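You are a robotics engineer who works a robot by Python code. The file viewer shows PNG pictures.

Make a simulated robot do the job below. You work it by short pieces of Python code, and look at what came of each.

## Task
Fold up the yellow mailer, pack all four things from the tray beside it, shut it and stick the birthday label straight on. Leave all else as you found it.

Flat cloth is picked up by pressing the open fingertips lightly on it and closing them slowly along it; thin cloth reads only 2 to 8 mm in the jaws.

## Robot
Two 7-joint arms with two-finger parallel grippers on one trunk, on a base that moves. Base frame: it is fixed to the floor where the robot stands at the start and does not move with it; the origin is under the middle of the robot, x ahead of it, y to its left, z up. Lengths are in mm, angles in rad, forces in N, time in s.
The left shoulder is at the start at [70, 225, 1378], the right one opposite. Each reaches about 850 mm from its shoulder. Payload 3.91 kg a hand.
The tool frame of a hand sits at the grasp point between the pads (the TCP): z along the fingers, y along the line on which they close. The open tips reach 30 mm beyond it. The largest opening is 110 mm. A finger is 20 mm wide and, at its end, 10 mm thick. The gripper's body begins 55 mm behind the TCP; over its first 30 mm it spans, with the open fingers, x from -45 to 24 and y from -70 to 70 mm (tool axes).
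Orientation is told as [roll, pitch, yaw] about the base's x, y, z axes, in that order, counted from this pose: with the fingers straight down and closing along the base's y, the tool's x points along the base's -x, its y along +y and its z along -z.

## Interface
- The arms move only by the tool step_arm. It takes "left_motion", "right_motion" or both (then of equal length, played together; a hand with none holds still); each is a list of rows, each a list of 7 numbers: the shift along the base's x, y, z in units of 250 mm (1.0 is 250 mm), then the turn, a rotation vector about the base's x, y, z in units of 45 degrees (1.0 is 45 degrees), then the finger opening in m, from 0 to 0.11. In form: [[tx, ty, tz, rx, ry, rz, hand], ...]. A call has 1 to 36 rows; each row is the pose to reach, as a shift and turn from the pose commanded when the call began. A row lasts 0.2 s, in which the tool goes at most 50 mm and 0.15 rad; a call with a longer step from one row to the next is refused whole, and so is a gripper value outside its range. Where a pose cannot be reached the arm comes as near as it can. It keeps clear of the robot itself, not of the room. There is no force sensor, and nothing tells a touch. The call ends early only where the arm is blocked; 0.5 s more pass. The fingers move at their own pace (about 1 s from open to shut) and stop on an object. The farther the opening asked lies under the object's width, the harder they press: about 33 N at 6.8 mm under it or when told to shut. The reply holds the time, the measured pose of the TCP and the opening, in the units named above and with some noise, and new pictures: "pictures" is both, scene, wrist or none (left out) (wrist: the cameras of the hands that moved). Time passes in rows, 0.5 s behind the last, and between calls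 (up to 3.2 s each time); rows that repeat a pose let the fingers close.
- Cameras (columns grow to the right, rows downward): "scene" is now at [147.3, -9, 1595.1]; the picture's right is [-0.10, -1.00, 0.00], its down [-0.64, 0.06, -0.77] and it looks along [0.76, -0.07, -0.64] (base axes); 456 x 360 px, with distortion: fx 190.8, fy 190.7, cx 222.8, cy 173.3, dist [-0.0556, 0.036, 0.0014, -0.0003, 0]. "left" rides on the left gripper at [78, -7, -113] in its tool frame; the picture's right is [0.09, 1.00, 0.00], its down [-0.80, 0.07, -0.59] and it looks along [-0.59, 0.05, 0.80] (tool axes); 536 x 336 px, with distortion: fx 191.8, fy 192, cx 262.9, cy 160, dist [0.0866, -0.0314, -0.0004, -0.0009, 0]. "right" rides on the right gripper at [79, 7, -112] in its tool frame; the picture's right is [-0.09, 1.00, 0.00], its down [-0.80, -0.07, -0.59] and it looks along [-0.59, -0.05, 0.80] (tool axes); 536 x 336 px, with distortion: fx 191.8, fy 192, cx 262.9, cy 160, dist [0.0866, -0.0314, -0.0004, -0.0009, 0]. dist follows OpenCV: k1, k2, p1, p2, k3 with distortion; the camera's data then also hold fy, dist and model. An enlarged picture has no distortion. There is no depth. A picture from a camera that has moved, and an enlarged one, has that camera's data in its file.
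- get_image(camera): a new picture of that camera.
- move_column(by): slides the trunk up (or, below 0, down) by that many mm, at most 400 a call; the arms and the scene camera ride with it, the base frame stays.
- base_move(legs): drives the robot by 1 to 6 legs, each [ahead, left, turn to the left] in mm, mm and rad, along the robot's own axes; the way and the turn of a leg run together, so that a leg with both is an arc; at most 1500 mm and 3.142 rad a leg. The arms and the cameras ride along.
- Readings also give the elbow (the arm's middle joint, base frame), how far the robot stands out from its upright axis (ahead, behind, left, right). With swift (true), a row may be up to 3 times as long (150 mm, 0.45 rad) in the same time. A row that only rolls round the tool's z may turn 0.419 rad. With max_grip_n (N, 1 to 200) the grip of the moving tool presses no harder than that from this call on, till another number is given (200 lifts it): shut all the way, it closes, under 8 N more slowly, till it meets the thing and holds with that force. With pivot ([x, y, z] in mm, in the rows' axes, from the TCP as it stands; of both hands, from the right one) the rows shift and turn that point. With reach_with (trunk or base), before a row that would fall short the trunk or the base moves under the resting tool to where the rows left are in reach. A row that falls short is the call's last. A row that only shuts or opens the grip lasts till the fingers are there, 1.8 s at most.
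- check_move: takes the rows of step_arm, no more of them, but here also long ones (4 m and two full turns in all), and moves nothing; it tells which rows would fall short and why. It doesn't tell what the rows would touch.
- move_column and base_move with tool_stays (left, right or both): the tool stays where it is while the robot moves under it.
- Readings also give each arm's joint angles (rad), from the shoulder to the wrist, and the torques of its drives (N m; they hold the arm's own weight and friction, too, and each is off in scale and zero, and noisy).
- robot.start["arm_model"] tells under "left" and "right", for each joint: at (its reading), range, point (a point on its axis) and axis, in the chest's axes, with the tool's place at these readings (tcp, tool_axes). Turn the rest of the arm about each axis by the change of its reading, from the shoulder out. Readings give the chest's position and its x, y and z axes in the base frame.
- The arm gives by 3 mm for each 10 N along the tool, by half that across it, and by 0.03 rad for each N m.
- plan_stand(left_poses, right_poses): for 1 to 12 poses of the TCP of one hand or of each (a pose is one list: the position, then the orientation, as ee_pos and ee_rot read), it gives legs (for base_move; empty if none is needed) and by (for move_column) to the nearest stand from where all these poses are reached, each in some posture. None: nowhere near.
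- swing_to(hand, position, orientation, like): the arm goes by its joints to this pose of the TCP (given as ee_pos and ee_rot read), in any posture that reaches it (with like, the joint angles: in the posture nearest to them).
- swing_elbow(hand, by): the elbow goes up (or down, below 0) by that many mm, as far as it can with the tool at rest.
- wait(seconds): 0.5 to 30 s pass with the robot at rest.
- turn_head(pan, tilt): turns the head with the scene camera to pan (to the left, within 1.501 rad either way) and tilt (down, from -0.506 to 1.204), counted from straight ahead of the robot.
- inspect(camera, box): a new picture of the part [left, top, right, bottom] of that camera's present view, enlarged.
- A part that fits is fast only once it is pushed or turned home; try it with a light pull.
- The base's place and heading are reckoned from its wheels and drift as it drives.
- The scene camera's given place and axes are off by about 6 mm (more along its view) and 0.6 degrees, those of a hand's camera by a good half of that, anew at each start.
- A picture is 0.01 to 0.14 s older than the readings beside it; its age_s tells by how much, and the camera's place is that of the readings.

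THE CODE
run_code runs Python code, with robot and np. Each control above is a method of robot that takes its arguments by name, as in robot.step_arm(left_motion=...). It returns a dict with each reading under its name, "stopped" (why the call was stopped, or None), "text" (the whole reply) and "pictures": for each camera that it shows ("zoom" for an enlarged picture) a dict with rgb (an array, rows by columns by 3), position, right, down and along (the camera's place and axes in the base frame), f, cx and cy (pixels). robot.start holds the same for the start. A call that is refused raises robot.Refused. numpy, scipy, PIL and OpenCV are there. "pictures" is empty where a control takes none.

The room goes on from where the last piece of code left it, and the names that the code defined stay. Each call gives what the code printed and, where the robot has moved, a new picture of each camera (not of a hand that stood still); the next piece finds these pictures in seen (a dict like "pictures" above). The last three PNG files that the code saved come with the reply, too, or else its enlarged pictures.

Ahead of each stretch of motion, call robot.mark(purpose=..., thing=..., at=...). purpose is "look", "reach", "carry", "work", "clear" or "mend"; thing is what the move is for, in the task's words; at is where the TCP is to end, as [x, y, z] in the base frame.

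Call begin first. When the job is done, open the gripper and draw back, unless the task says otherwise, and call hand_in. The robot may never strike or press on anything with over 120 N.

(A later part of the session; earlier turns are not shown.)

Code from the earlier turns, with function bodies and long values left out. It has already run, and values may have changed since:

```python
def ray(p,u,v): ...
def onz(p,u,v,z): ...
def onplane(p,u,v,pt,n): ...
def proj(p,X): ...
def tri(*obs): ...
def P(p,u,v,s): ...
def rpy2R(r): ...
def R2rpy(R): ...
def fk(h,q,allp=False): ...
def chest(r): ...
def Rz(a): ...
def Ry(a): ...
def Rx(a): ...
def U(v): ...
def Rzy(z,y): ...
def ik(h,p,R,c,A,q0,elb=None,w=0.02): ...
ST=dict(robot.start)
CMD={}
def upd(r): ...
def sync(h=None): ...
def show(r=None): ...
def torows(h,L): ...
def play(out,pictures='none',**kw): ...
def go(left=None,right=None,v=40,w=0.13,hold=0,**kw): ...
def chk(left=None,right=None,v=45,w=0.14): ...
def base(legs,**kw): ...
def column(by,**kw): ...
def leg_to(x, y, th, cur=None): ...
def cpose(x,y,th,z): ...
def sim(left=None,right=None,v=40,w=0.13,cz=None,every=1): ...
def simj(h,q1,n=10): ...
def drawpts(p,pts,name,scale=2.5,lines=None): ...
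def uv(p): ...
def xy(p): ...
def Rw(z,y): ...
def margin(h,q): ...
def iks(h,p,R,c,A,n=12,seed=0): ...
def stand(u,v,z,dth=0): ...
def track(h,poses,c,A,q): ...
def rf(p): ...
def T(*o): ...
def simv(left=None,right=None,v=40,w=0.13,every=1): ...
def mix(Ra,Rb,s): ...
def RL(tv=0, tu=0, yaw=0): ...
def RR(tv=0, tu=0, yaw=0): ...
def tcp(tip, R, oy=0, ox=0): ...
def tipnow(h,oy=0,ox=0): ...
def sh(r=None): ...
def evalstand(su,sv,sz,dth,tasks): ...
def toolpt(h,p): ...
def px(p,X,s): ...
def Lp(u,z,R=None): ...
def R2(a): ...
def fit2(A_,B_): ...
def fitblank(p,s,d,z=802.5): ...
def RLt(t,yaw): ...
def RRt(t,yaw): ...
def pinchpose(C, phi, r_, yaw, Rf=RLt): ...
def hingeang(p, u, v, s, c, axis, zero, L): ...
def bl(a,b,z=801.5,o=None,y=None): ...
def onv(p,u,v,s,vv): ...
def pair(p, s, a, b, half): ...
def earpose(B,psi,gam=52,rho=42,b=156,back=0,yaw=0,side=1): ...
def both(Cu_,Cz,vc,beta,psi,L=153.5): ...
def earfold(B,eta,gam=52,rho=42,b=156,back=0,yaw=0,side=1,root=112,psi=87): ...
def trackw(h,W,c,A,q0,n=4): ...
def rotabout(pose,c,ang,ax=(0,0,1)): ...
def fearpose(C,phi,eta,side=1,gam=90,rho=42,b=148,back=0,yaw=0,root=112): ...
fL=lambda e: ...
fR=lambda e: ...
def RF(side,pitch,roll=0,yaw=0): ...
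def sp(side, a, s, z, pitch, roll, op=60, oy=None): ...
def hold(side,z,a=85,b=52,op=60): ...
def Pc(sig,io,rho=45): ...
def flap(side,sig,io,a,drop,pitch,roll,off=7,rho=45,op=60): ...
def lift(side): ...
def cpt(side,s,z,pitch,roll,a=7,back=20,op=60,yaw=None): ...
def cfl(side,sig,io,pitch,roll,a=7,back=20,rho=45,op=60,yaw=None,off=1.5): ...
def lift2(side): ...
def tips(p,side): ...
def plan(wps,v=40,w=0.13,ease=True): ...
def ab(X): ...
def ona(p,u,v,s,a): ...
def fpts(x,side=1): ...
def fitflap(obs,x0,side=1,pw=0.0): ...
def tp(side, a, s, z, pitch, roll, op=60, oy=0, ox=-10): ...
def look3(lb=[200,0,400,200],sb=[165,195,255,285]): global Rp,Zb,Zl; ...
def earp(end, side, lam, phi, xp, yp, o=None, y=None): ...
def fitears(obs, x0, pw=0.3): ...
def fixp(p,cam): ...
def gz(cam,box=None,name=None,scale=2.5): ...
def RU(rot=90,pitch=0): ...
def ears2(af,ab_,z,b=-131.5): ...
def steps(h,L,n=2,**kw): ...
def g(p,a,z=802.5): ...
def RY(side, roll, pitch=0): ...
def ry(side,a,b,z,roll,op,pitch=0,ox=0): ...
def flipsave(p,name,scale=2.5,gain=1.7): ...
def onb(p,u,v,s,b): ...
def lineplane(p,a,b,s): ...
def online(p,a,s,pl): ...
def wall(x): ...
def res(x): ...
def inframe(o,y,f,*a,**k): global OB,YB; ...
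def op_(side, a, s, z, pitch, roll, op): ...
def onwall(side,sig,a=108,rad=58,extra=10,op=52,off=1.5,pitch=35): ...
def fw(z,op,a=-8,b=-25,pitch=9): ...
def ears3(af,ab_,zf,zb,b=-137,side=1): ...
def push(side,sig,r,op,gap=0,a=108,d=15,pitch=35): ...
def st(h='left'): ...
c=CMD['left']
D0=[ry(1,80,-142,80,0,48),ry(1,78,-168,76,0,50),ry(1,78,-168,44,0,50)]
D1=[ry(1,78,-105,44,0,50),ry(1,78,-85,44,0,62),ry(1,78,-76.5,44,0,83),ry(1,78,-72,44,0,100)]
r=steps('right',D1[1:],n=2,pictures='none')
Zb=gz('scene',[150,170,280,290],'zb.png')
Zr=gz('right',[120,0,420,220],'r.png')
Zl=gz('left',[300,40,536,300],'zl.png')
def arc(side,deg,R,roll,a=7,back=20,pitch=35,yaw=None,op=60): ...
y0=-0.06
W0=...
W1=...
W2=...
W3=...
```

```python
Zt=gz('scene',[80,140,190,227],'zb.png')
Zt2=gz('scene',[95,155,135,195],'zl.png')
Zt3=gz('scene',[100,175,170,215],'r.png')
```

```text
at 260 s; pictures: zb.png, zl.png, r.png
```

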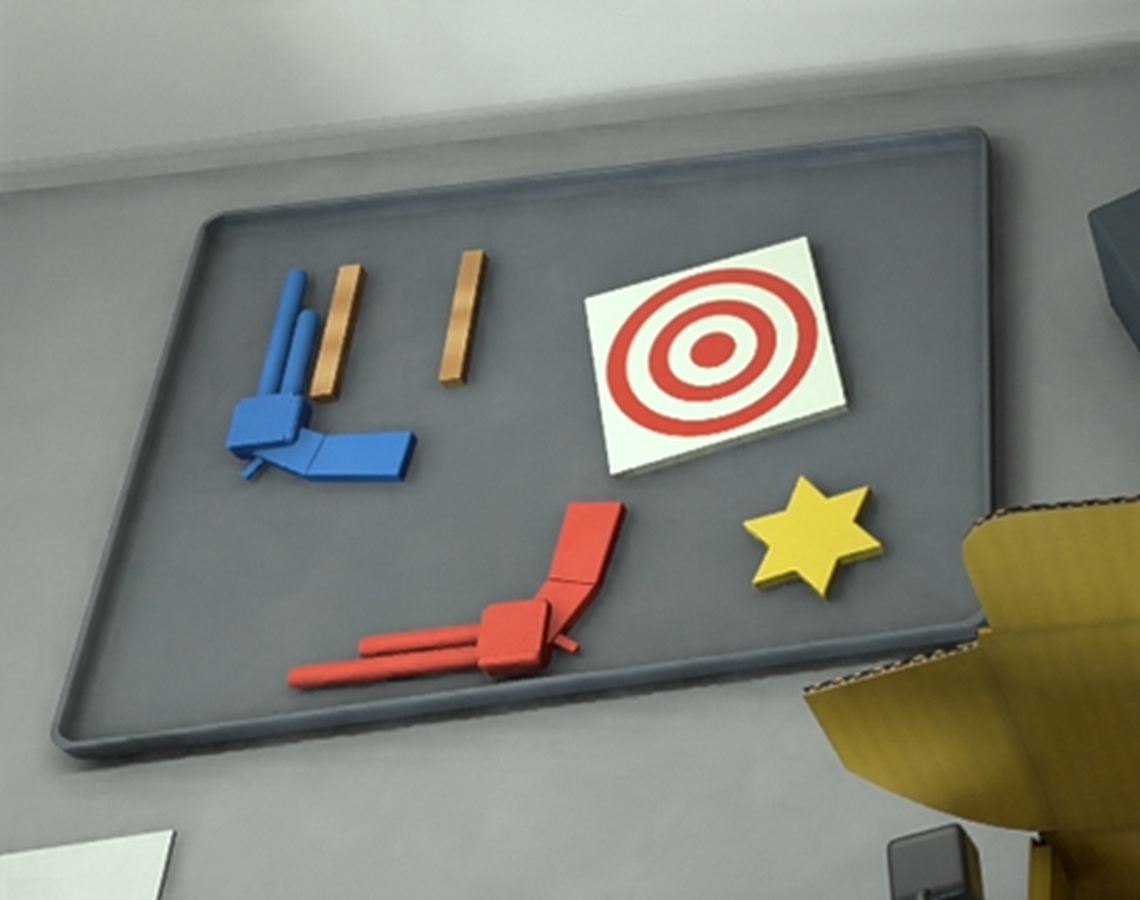

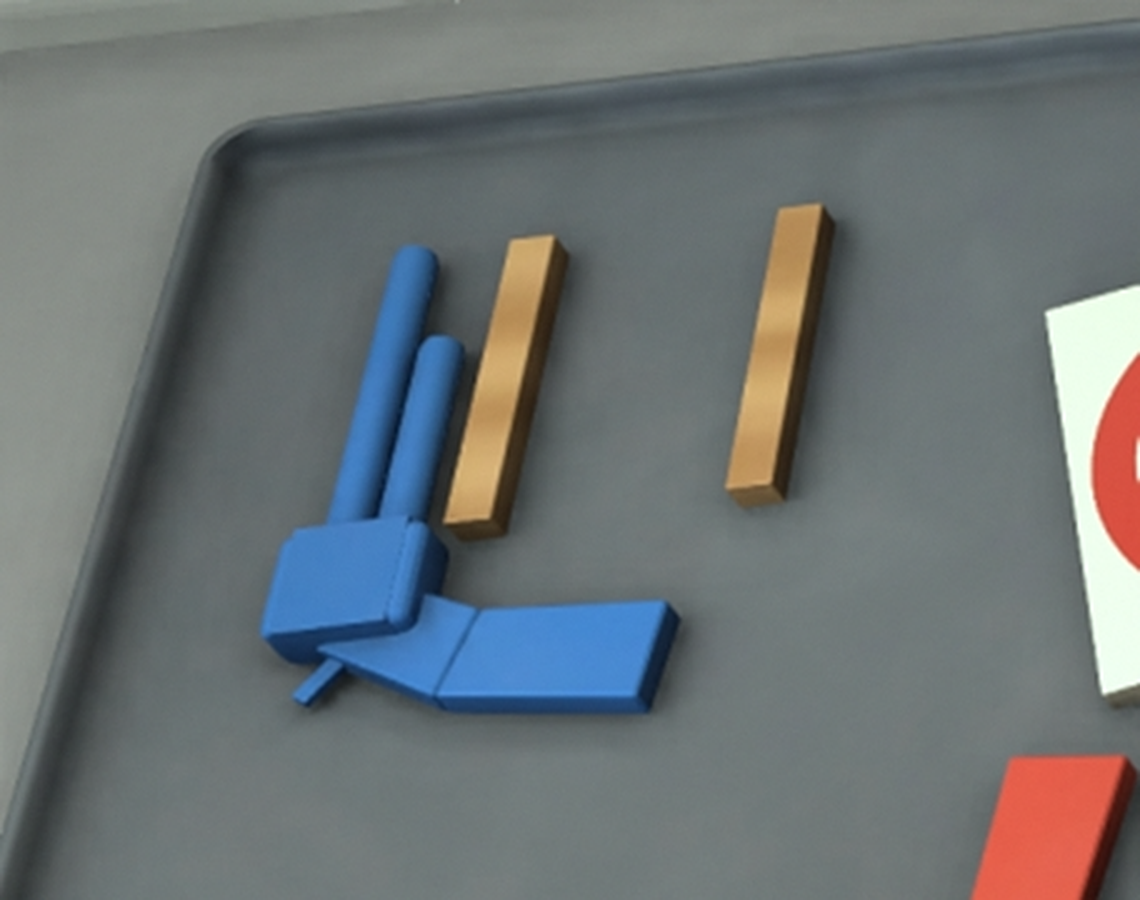

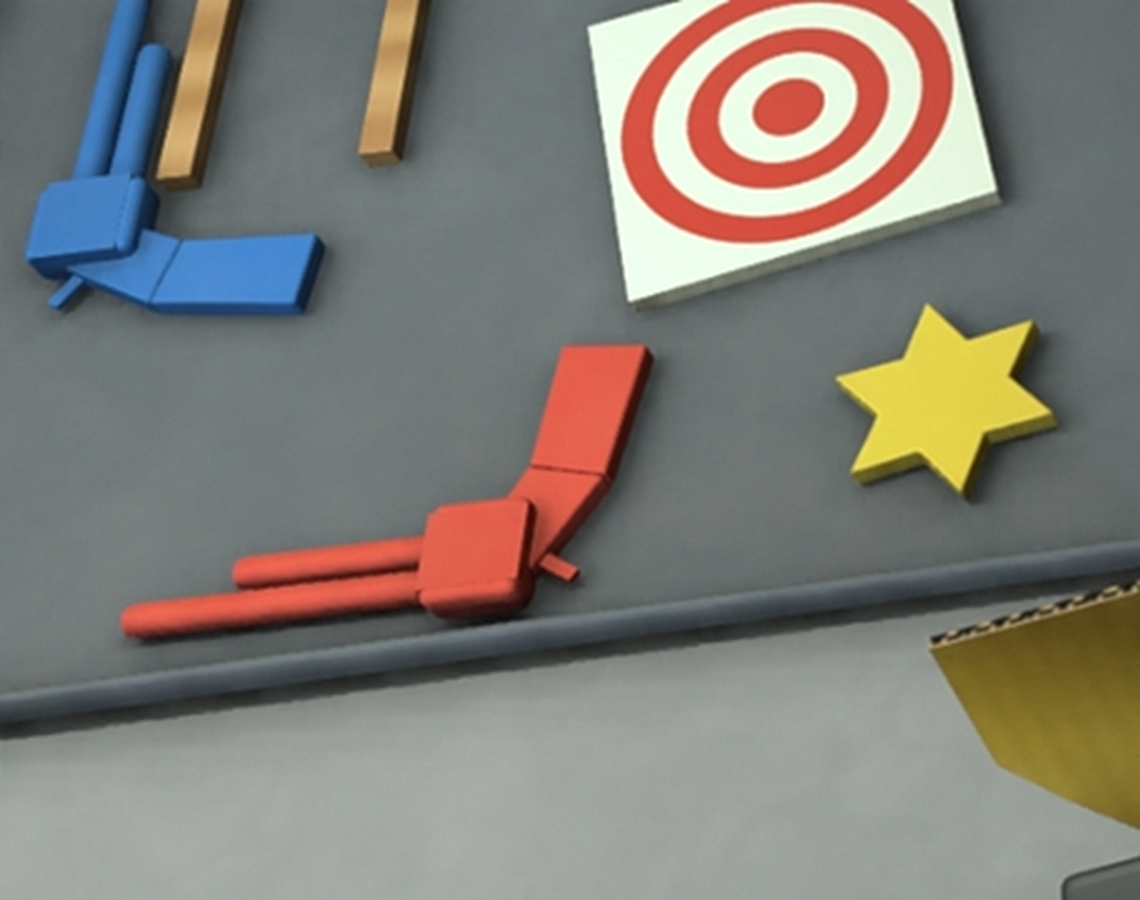

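```python
def G(p,a,z): return np.round(uv(onz(*P(p,*a,2.5),z)),0)
print('tray',[G(Zt,a,812) for a in ((58,745),(208,218),(983,130),(990,615))])
print('target',[G(Zt,a,818) for a in ((585,298),(806,238),(846,405),(612,473))])
print('star',[G(Zt,a,812) for a in ((802,476),(868,486),(881,546),(823,592),(753,583),(743,522))])
print('blue',dict(muzzle=G(Zt,(297,272),818),cyl=G(Zt,(265,420),830),grip0=G(Zt,(316,453),822),grip1=G(Zt,(408,454),822)))
print('red',dict(muzzle=G(Zt,(290,677),818),cyl=G(Zt,(513,632),830),grip0=G(Zt,(572,580),822),grip1=G(Zt,(596,502),822)))
```

```text
tray [array([1391.,  708.,  812.]), array([1686.,  712.,  812.]), array([1691.,  317.,  812.]), array([1398.,  313.,  812.])]
target [array([1601.,  511.,  818.]), array([1624.,  404.,  818.]), array([1517.,  380.,  818.]), array([1494.,  486.,  818.])]
star [array([1484.,  400.,  812.]), array([1474.,  369.,  812.]), array([1440.,  362.,  812.]), array([1420.,  387.,  812.]), array([1429.,  419.,  812.]), array([1462.,  426.,  812.])]
blue {'muzzle': array([1638.,  656.,  818.]), 'cyl': array([1539.,  645.,  830.]), 'grip0': array([1522.,  622.,  822.]), 'grip1': array([1515.,  580.,  822.])}
red {'muzzle': array([1407.,  613.,  818.]), 'cyl': array([1409.,  514.,  830.]), 'grip0': array([1436.,  495.,  822.]), 'grip1': array([1476.,  490.,  822.])}
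at 260 s; pictures: none, as the robot has not moved
```

```python
robot.mark(purpose='reach',thing='right side flap of the yellow mailer',at=list(W0[-1][0]))
r=go(right=W0[:2],v=25,pictures='none')
cl=[np.array(CMD['left'][0]),CMD['left'][1],CMD['left'][2]]
r=base([[-1.,120.,0.]],tool_stays='both'); sh(r); print(ST['robot x, y, heading'],uv(cl[0]))
r=go(right=W0[2:4],v=30,w=0.145,pictures='none'); sh(r)
Zb=gz('scene',[175,170,325,290],'zb.png'); Zr=gz('right',[120,0,420,220],'r.png'); Zl=gz('left',[300,40,536,300],'zl.png')
```

```text
l tcp [1205.4  287.8  854.4] tip [1222.9  287.3  830. ] open 9.2 err [0. 0. 0.] rot err [0. 0. 0.] elb [1096.   614.9 1173.3]
   q [0.742, 0.389, -1.908, 1.653, 0.063, -1.222, -1.368] tau [6.82, -1.11, 5.24, 5.83, 0.19, -0.1, 0.03]
r tcp [1167.    46.8  916.4] tip [1167.3   46.7  886.4] open 59.7 err [0. 0. 0.] rot err [0. 0. 0.] elb [1062.4 -183.9 1323.7]
   q [1.189, 1.049, -1.911, 1.993, -1.002, -0.449, 0.911] tau [11.59, 3.41, 4.99, 2.93, 0.16, 0.22, -0.06]
t 264.7 chest [ 841.4  288.1 1389.4] out [411.0, 265.0, 392.0, 551.0]
[861.7, 211.9, -0.083] [1205.6  287.   853.3]
l tcp [1205.   288.2  854.7] tip [1222.4  287.5  830.3] open 9.1 err [-0.4  0.4  0.3] rot err [-1.6  0.1 -3.2] elb [1091.2  614.4 1175.8]
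   q [0.744, 0.394, -1.904, 1.66, 0.058, -1.223, -1.368] tau [8.61, -1.55, 7.13, 7.05, 0.64, -0.35, -0.01]
r tcp [1067.5  -96.1  797.7] tip [1084.6  -96.8  773.1] open 59.7 err [ 0.7 -0.7 -0.8] rot err [9.2 2.3 1.7] elb [ 953.8 -207.1 1275.3]
   q [0.487, 1.21, -2.18, 1.665, 0.773, -0.461, -1.632] tau [3.89, 10.97, -0.67, 2.42, 1.31, 0.26, -0.11]
t 269.8 chest [ 841.4  288.3 1388.1] out [393.0, 265.0, 393.0, 572.0]
at 270 s; pictures: scene, right, zb.png, r.png, zl.png
```

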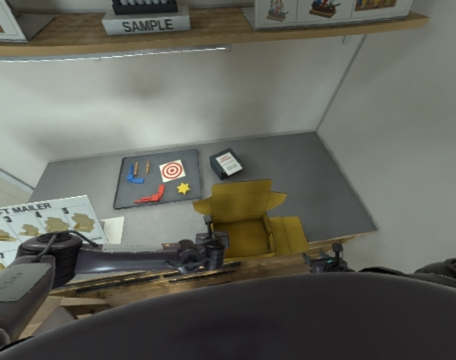

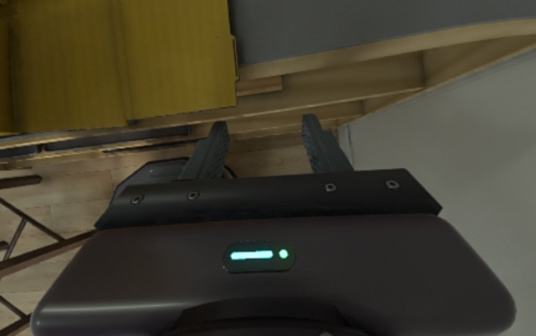

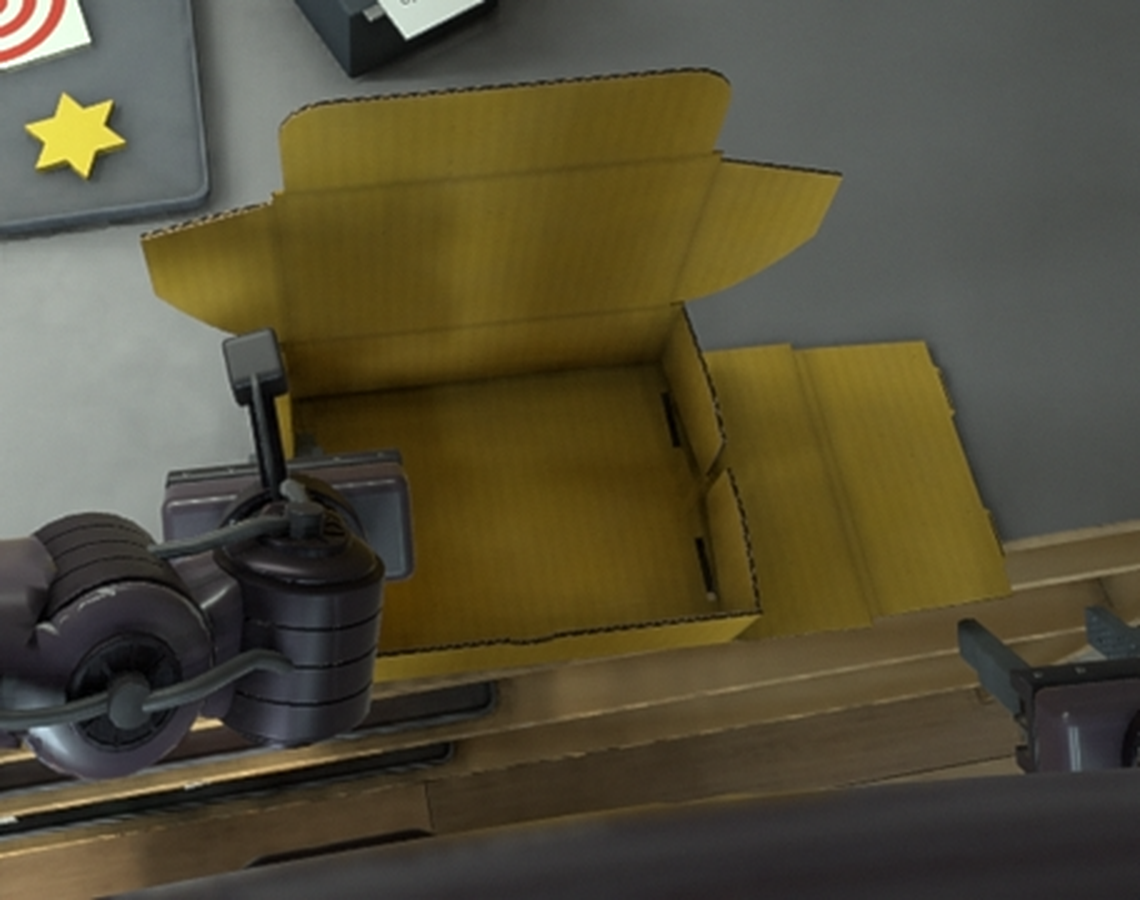

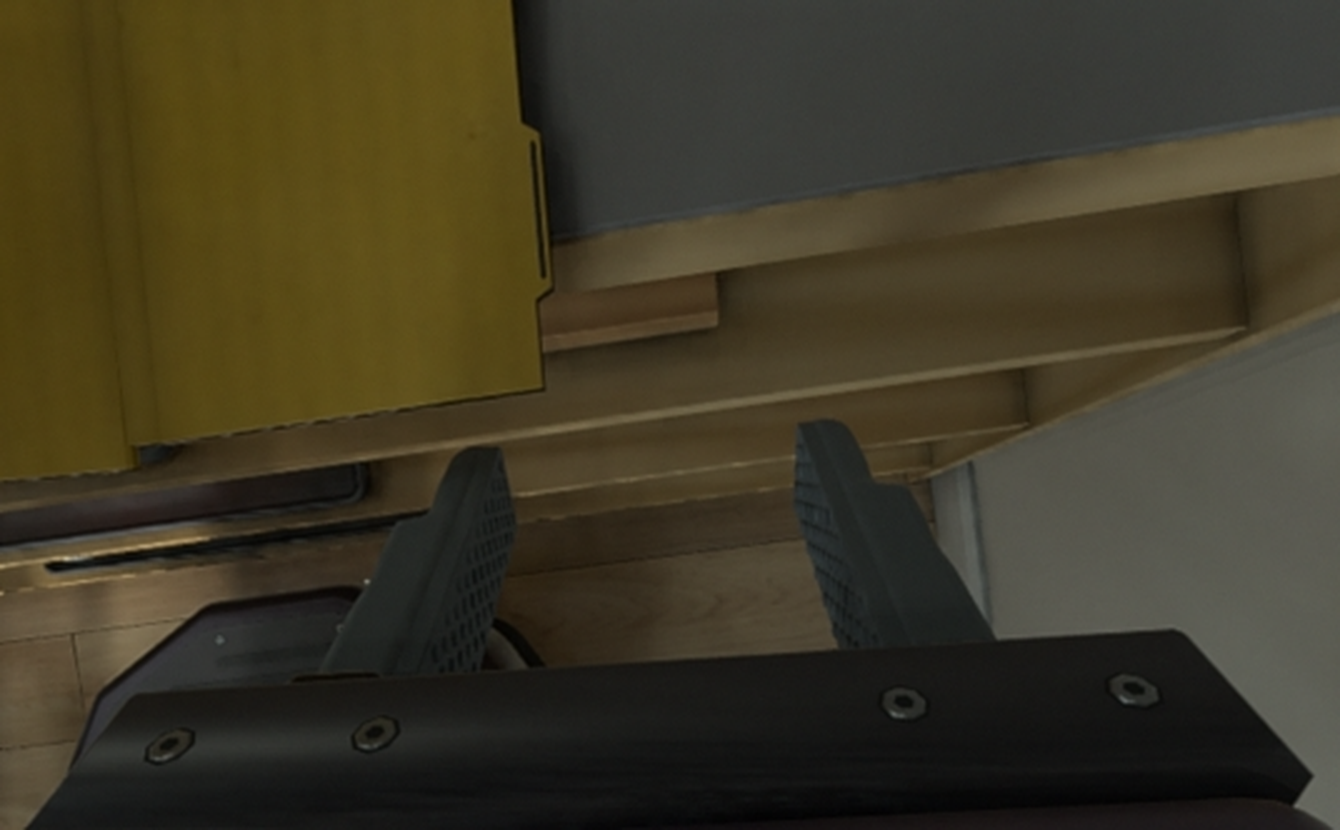

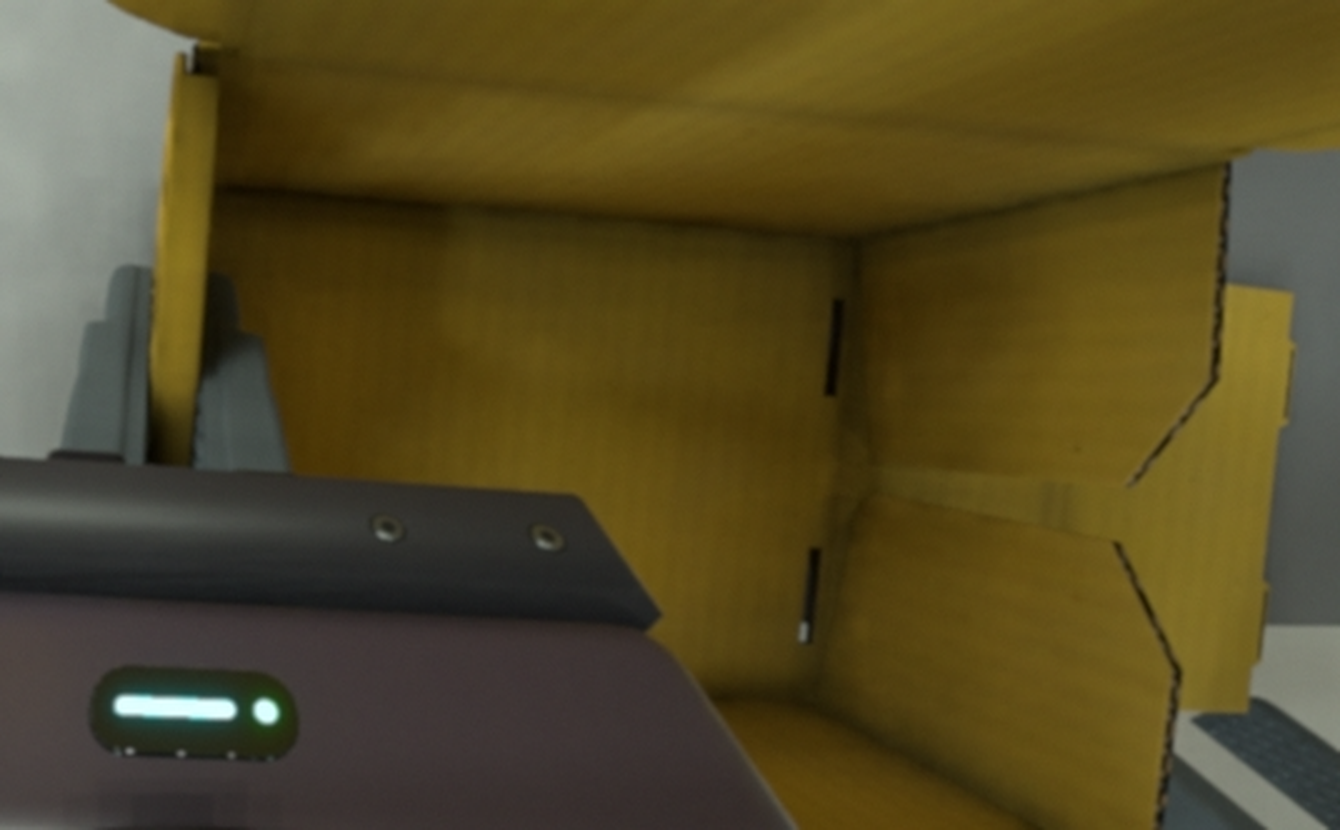

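```python
for n,a in dict(inFR=(543,389),sp=(133,446),sideFR=(136,466),edge=(560,238),edge2=(1300,113)).items(): X=uv(onz(*P(Zr,*a,2.5),802.5 if n[0]!='e' else 800)); print(n,X,ab(X))
fitblank(Zb,2.5,dict(slotBRf=(666,394),slotBRn=(679,445),slotFRf=(700,538),slotFRn=(713,599),inFR=(1010,594),inBR=(923,342)))
simv(right=W0[4:]+W1+W2+W3,every=2)
```

```text
inFR [1099.5  -80.1  802.5] [   9.5 -260.9    1.5]
sp [1100.2   -3.2  802.5] [   6.4 -184.1    1.5]
sideFR [1096.5   -3.2  802.5] [   2.7 -184.3    1.5]
edge [1126.4  -86.3  800. ] [  36.8 -265.8   -1. ]
edge2 [1127.4 -214.1  800. ] [  44.1 -393.4   -1. ]
origin [1104.1  177.4] yaw -0.040 res [0.2 1.2 0.5 1.7 0.8 1.4]
r 0 [1081.8  -96.1  798.5] [0.52, 1.21, -2.16, 1.66, 0.71, -0.47, -1.61] 0.0 0.000 elb [ 959.1 -210.6 1277.9] w [973.1 -89.5 954.1]
r 2 [1082.5  -82.9  852.8] [0.58, 1.39, -2.15, 1.89, 0.67, -0.41, -1.68] 0.0 0.000 elb [ 937.6 -228.  1323.9] w [ 973.1  -87.1 1008.1]
r 4 [1083.8  -60.   879.1] [0.61, 1.48, -2.14, 1.97, 0.61, -0.25, -1.6] 0.0 0.000 elb [ 924.4 -233.1 1346.1] w [ 973.   -91.5 1030.2]
r 6 [1085.2  -31.7  897. ] [0.61, 1.51, -2.14, 1.99, 0.6, -0.09, -1.51] 0.0 0.000 elb [ 919.7 -234.3 1353.3] w [ 973.1  -91.9 1038.1]
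r 8 [1105.1  -13.3  919.5] [0.66, 1.55, -2.09, 2.06, 0.52, -0.07, -1.47] 0.0 0.000 elb [ 914.3 -235.5 1364. ] w [ 992.6  -83.2 1055.7]
r 10 [1145.     0.2  937.3] [0.74, 1.56, -2.01, 2.12, 0.37, -0.17, -1.44] 0.0 0.000 elb [ 916.3 -235.7 1366.6] w [1032.7  -64.9 1076. ]
r 12 [1194.3   25.1  943. ] [0.82, 1.47, -1.93, 2.1, 0.22, -0.31, -1.36] 0.0 0.000 elb [ 940.3 -232.1 1348.7] w [1082.2  -35.1 1084.1]
r 14 [1195.7   52.3  932.8] [0.81, 1.37, -1.94, 2.1, 0.25, -0.4, -1.37] 0.0 0.000 elb [ 959.4 -225.9 1329.2] w [1083.7   -5.4 1075.1]
r 16 [1196.5   69.4  912.2] [0.78, 1.27, -1.95, 2.05, 0.29, -0.48, -1.39] 0.0 0.000 elb [ 978.4 -216.2 1306.7] w [1084.8   16.8 1056.6]
r 18 [1197.    78.4  889.1] [0.76, 1.15, -1.95, 2.0, 0.31, -0.66, -1.46] 0.0 0.000 elb [ 998.7 -201.8 1282.5] w [1086.3   46.3 1040.2]
r 20 [1197.    78.1  874.8] [0.76, 1.05, -1.96, 1.96, 0.31, -0.88, -1.54] 0.0 0.000 elb [1016.4 -186.3 1263.3] w [1087.8   75.5 1030.3]
r 22 [1196.6   71.8  866.4] [0.76, 1.0, -1.98, 1.93, 0.32, -1.0, -1.6] 0.0 0.000 elb [1025.8 -176.7 1253.5] w [1088.4   88.2 1021.7]
r 23 [1196.4   67.4  865.1] [0.76, 0.99, -1.99, 1.92, 0.32, -1.03, -1.61] 0.0 0.000 elb [1027.4 -175.4 1252.5] w [1088.5   89.2 1019.9]
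at 270 s; pictures: none, as the robot has not moved
```

```python
OB=np.array([1104.5,184.]); YB=-0.052
W1=[cpt(-1,126,-5,35,0,yaw=y0),arc(-1,16,126,0,yaw=y0),arc(-1,35,126,8,yaw=y0),arc(-1,53,126,18),arc(-1,68,127,24,a=10,back=14),tp(-1,40,28,125,35,23,58,10),tp(-1,80,8,129,35,22,58,10),tp(-1,108,-9,131,35,22,58,10)]
robot.mark(purpose='work',thing='right side flap of the yellow mailer',at=list(W1[-1][0]))
r=go(right=W1,v=22,pictures='none'); sh(r)
Zb=gz('scene',[175,170,325,290],'zb.png'); Zr=gz('right',[120,0,420,220],'r.png'); Zl=gz('left',[300,0,536,300],'zl.png')
```

```text
l tcp [1205.3  288.9  853.1] tip [1222.6  288.4  828.6] open 9.2 err [-0.1  1.1 -1.3] rot err [-1.3  6.1  0.8] elb [1090.9  615.2 1174.3]
   q [0.737, 0.398, -1.892, 1.658, 0.049, -1.22, -1.37] tau [8.68, -2.6, 6.39, 7.2, 0.67, -0.25, 0.02]
r tcp [1195.9   28.6  945. ] tip [1213.5   36.9  922.2] open 57.6 err [ 0.4  0.  -0.5] rot err [-1.   3.2  0.8] elb [ 942.3 -230.9 1349.7]
   q [0.763, 1.466, -1.866, 2.143, 0.208, -0.389, -1.398] tau [6.55, 7.01, 3.92, 4.72, 1.42, 0.61, -0.09]
t 274.3 chest [ 841.9  288.5 1388.1] out [394.0, 265.0, 393.0, 592.0]
at 274 s; pictures: scene, right, zb.png, r.png, zl.png
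```

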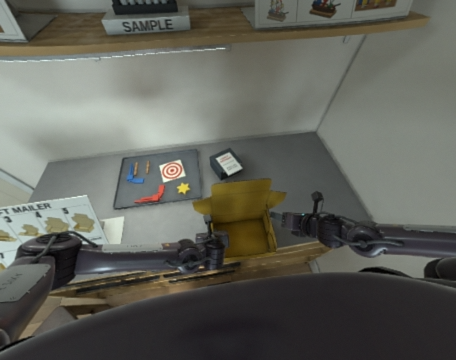

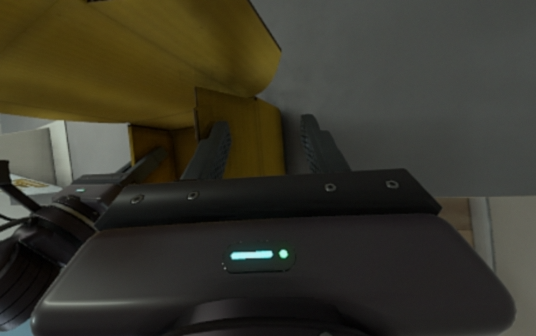

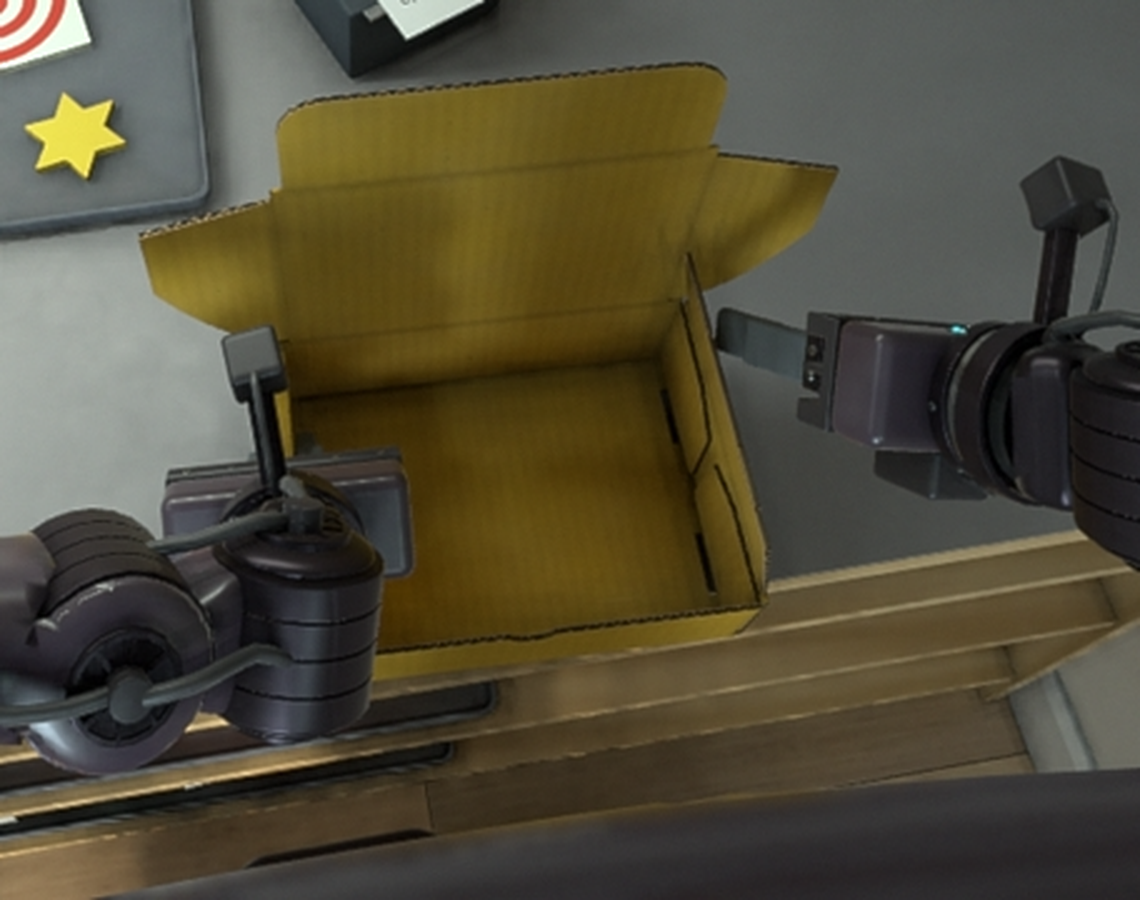

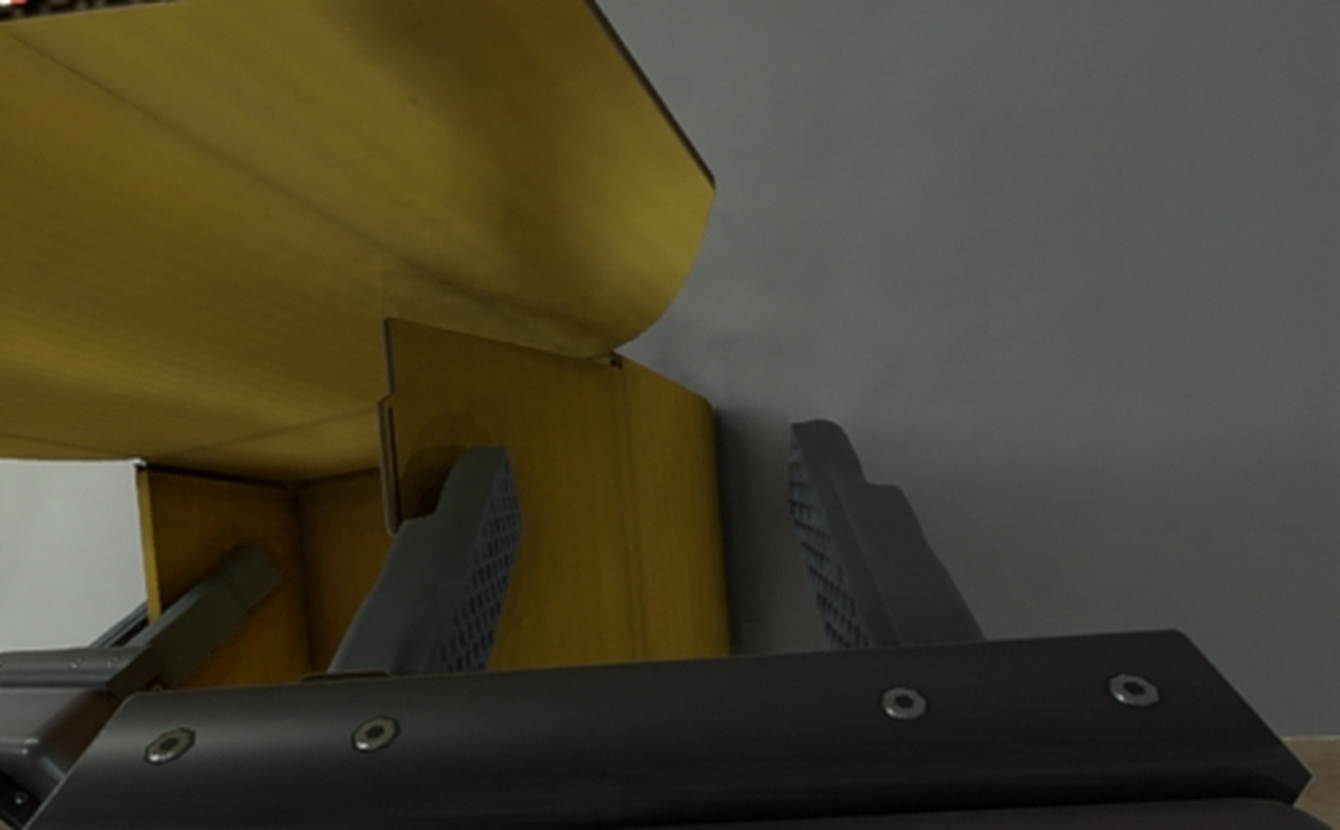

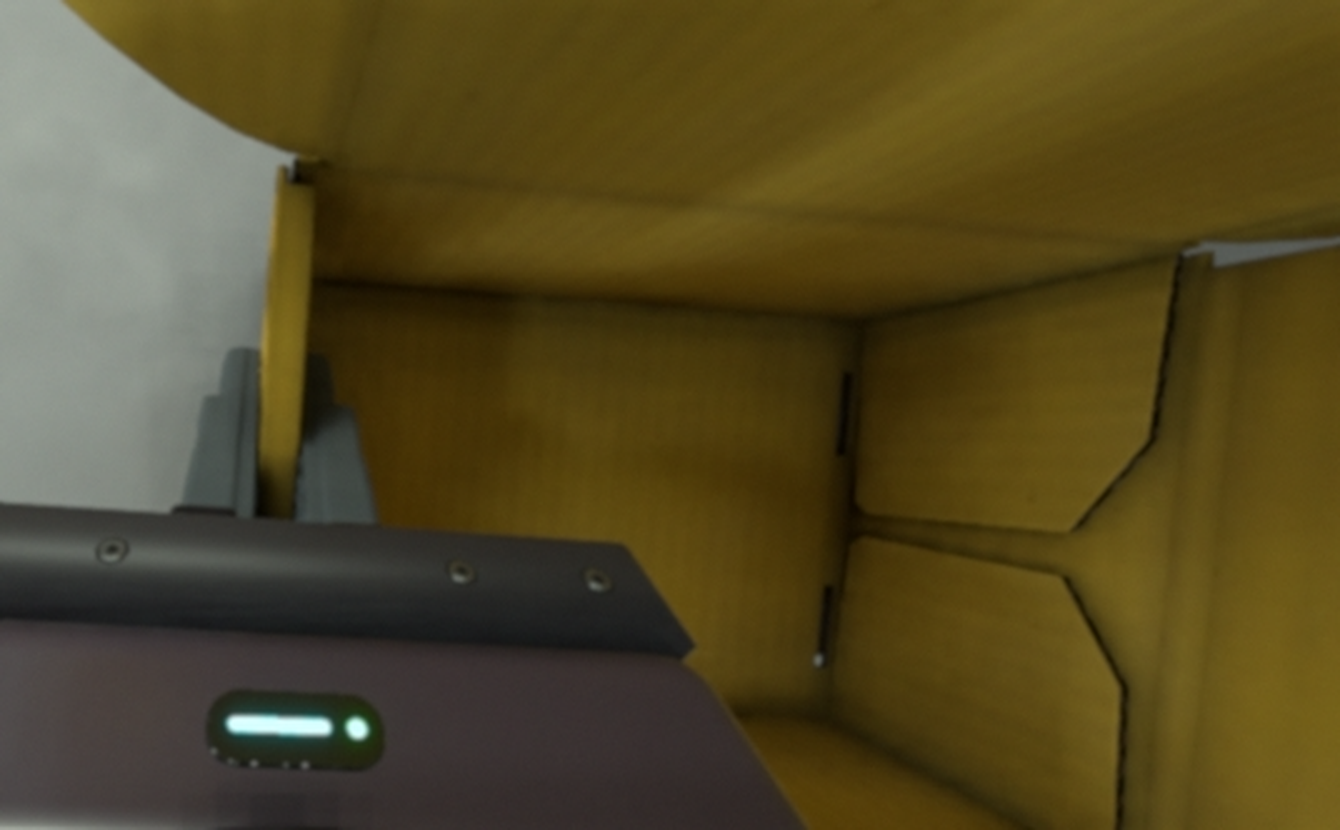

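```python
OB=np.array([1105.,184.5]); YB=-0.047
W2=[tp(-1,108,-22,128,35,22,58,10),tp(-1,108,-36,120,35,22,58,10),tp(-1,108,-48,106,35,22,58,10),tp(-1,108,-43.5,93,35,22,58),tp(-1,108,-46.5,77,35,20,54)]
robot.mark(purpose='work',thing='right inner wall of the yellow mailer',at=list(W2[-1][0]))
r=steps('right',W2,n=2,pictures='none'); st('right')
Zb=gz('scene',[175,170,325,290],'zb.png'); Zr=gz('right',[120,0,420,220],'r.png'); Zl=gz('left',[300,0,536,300],'zl.png')
```

```text
tip [106.7 -64.3  77.6] open 53.7 err [-1.4  1.3  0.4] rot [ 6.7 -3.8 -2.7] tau [7.18, 7.25, 2.68, 3.67, 1.03, 0.17, -0.14]
at 277 s; pictures: scene, right, zb.png, r.png, zl.png
```

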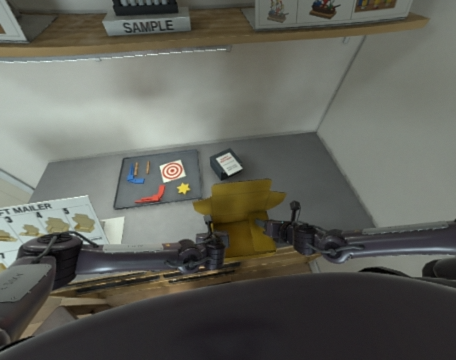

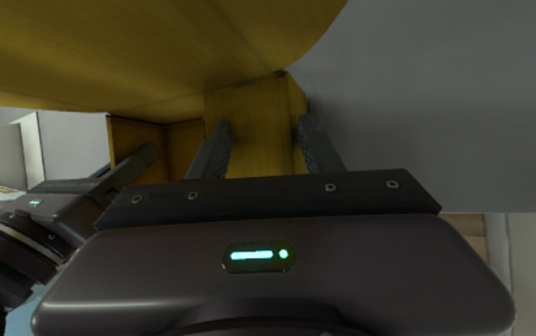

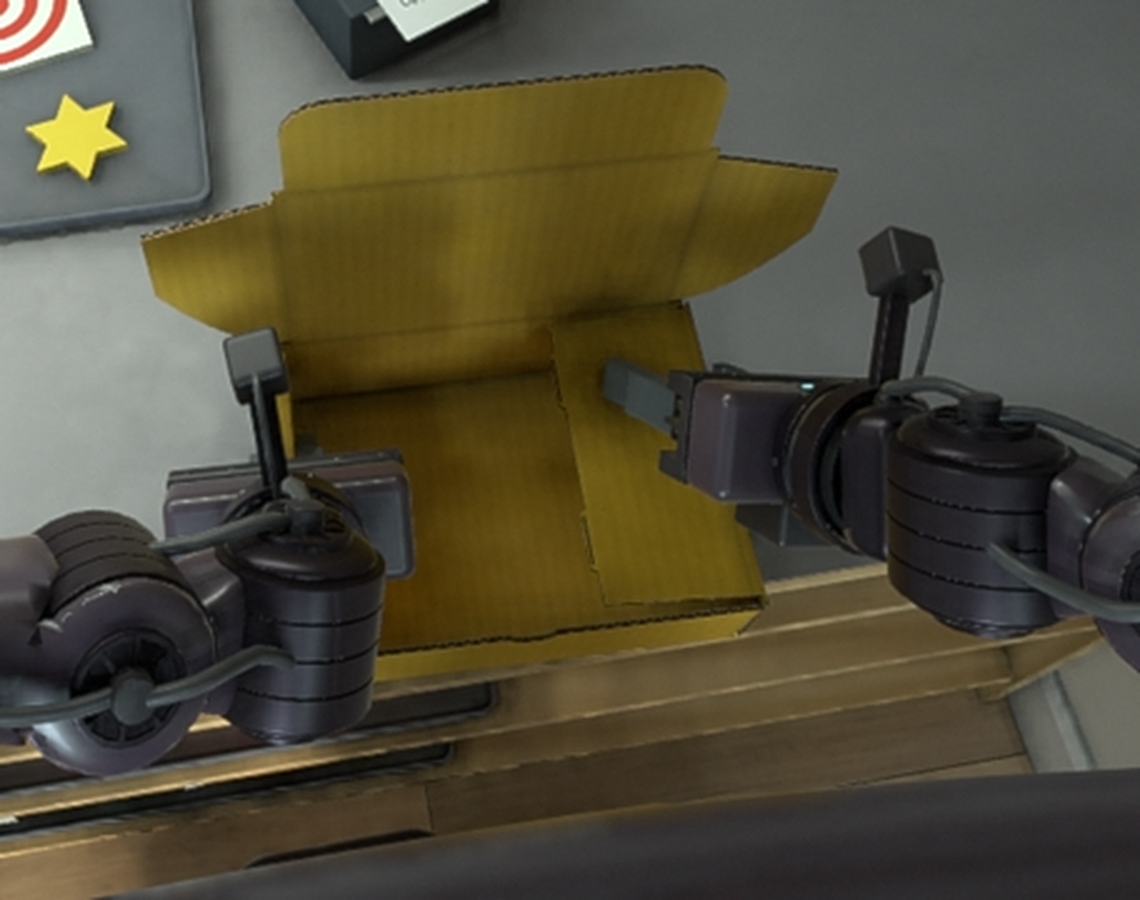

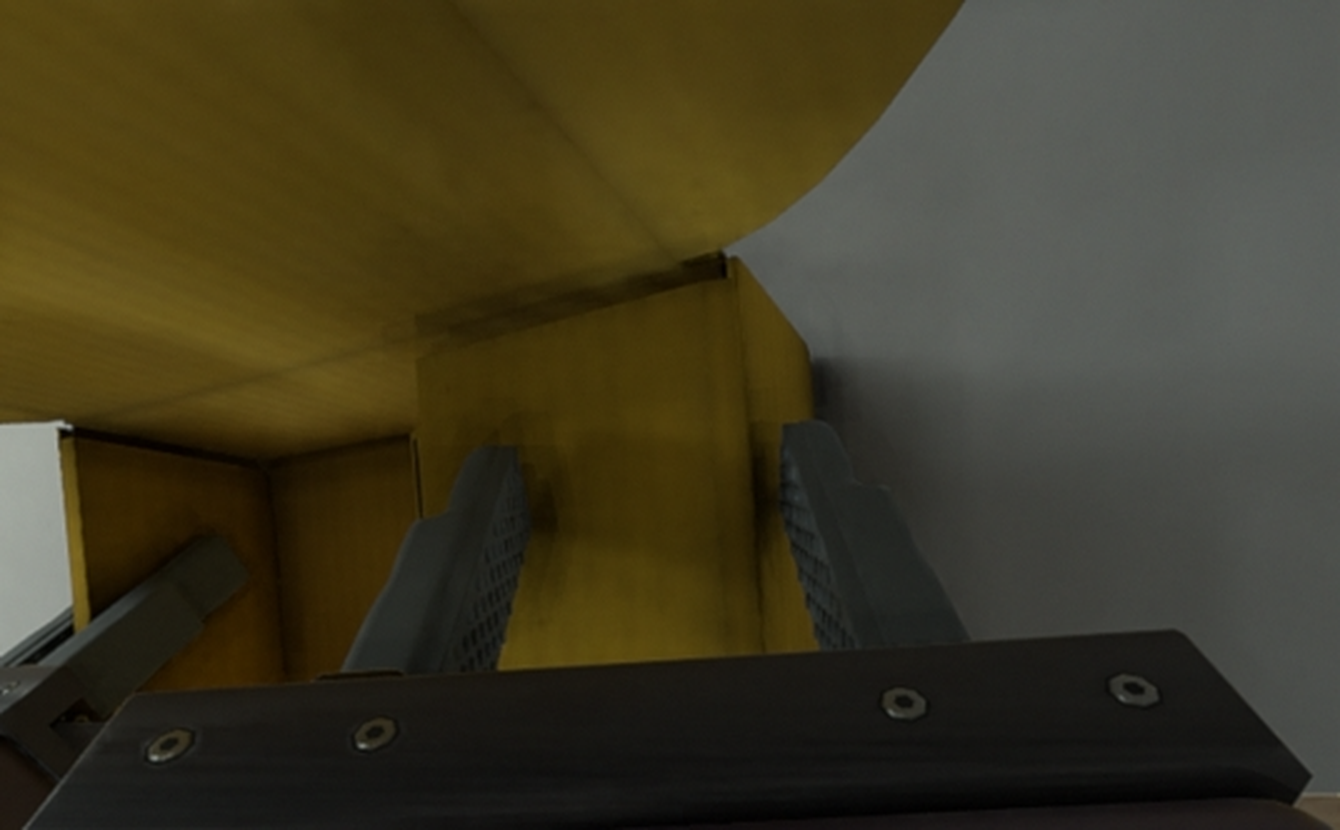

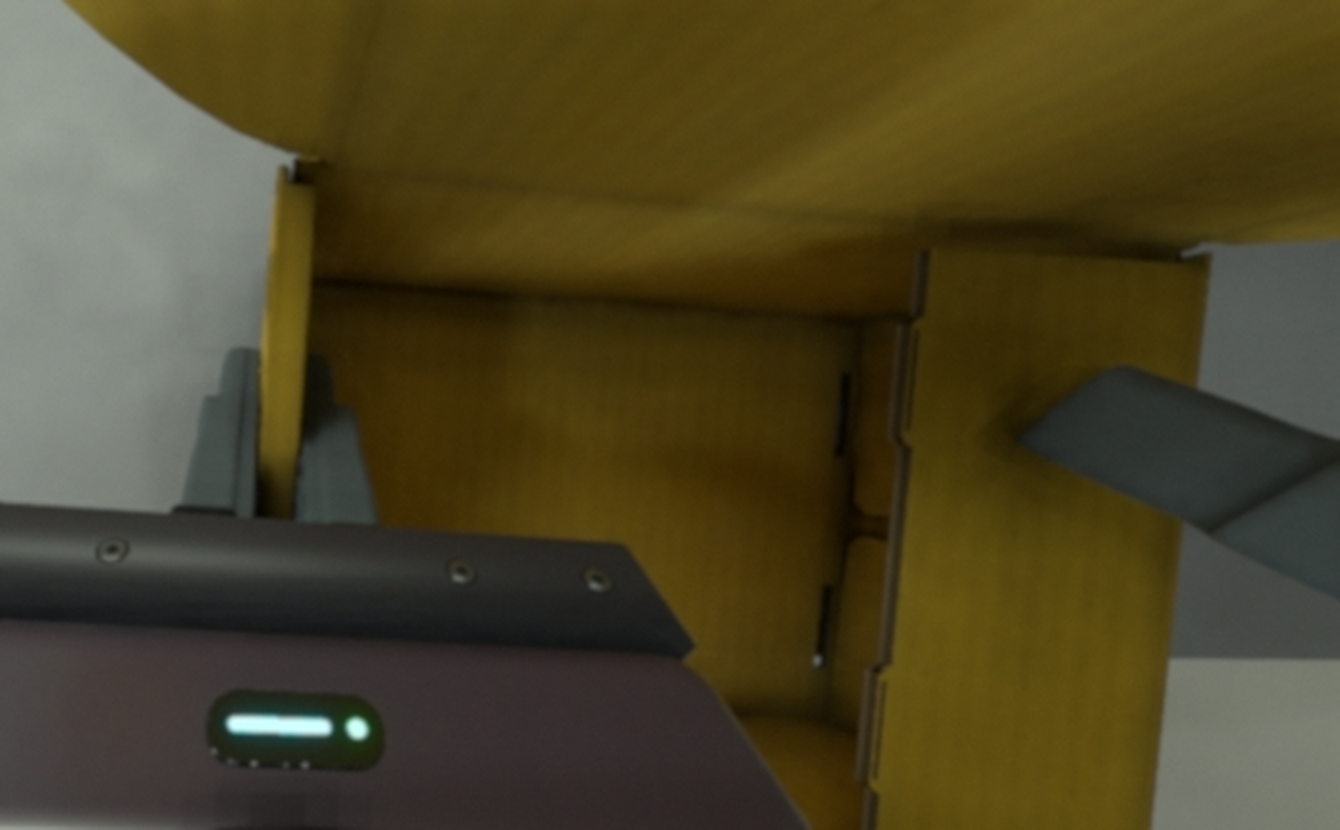

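```python
W3=[tp(-1,108,-44.8,64,35,14,48),tp(-1,108,-40.3,53.5,35,8,43),tp(-1,108,-33.5,44,35,3,36),tp(-1,108,-24.3,37.5,35,-1,27),tp(-1,108,-15,34,35,-4,19),tp(-1,108,-4.5,33,35,-6,9)]
robot.mark(purpose='work',thing='right inner wall of the yellow mailer',at=list(W3[-1][0]))
r=steps('right',W3,n=2,pictures='none',max_grip_n=22); st('right')
Zb=gz('scene',[175,170,325,290],'zb.png'); Zr=gz('right',[190,20,340,200],'r.png'); Zl=gz('left',[400,70,536,290],'zl.png')
```

```text
tip [110.2 -93.3  37.9] open 22.3 err [2.3 6.1 5.2] rot [40.8 -9.3  7.9] tau [5.38, 8.58, -1.21, -0.02, -0.59, -1.3, -0.52]
at 279 s; pictures: scene, right, zb.png, r.png, zl.png
```

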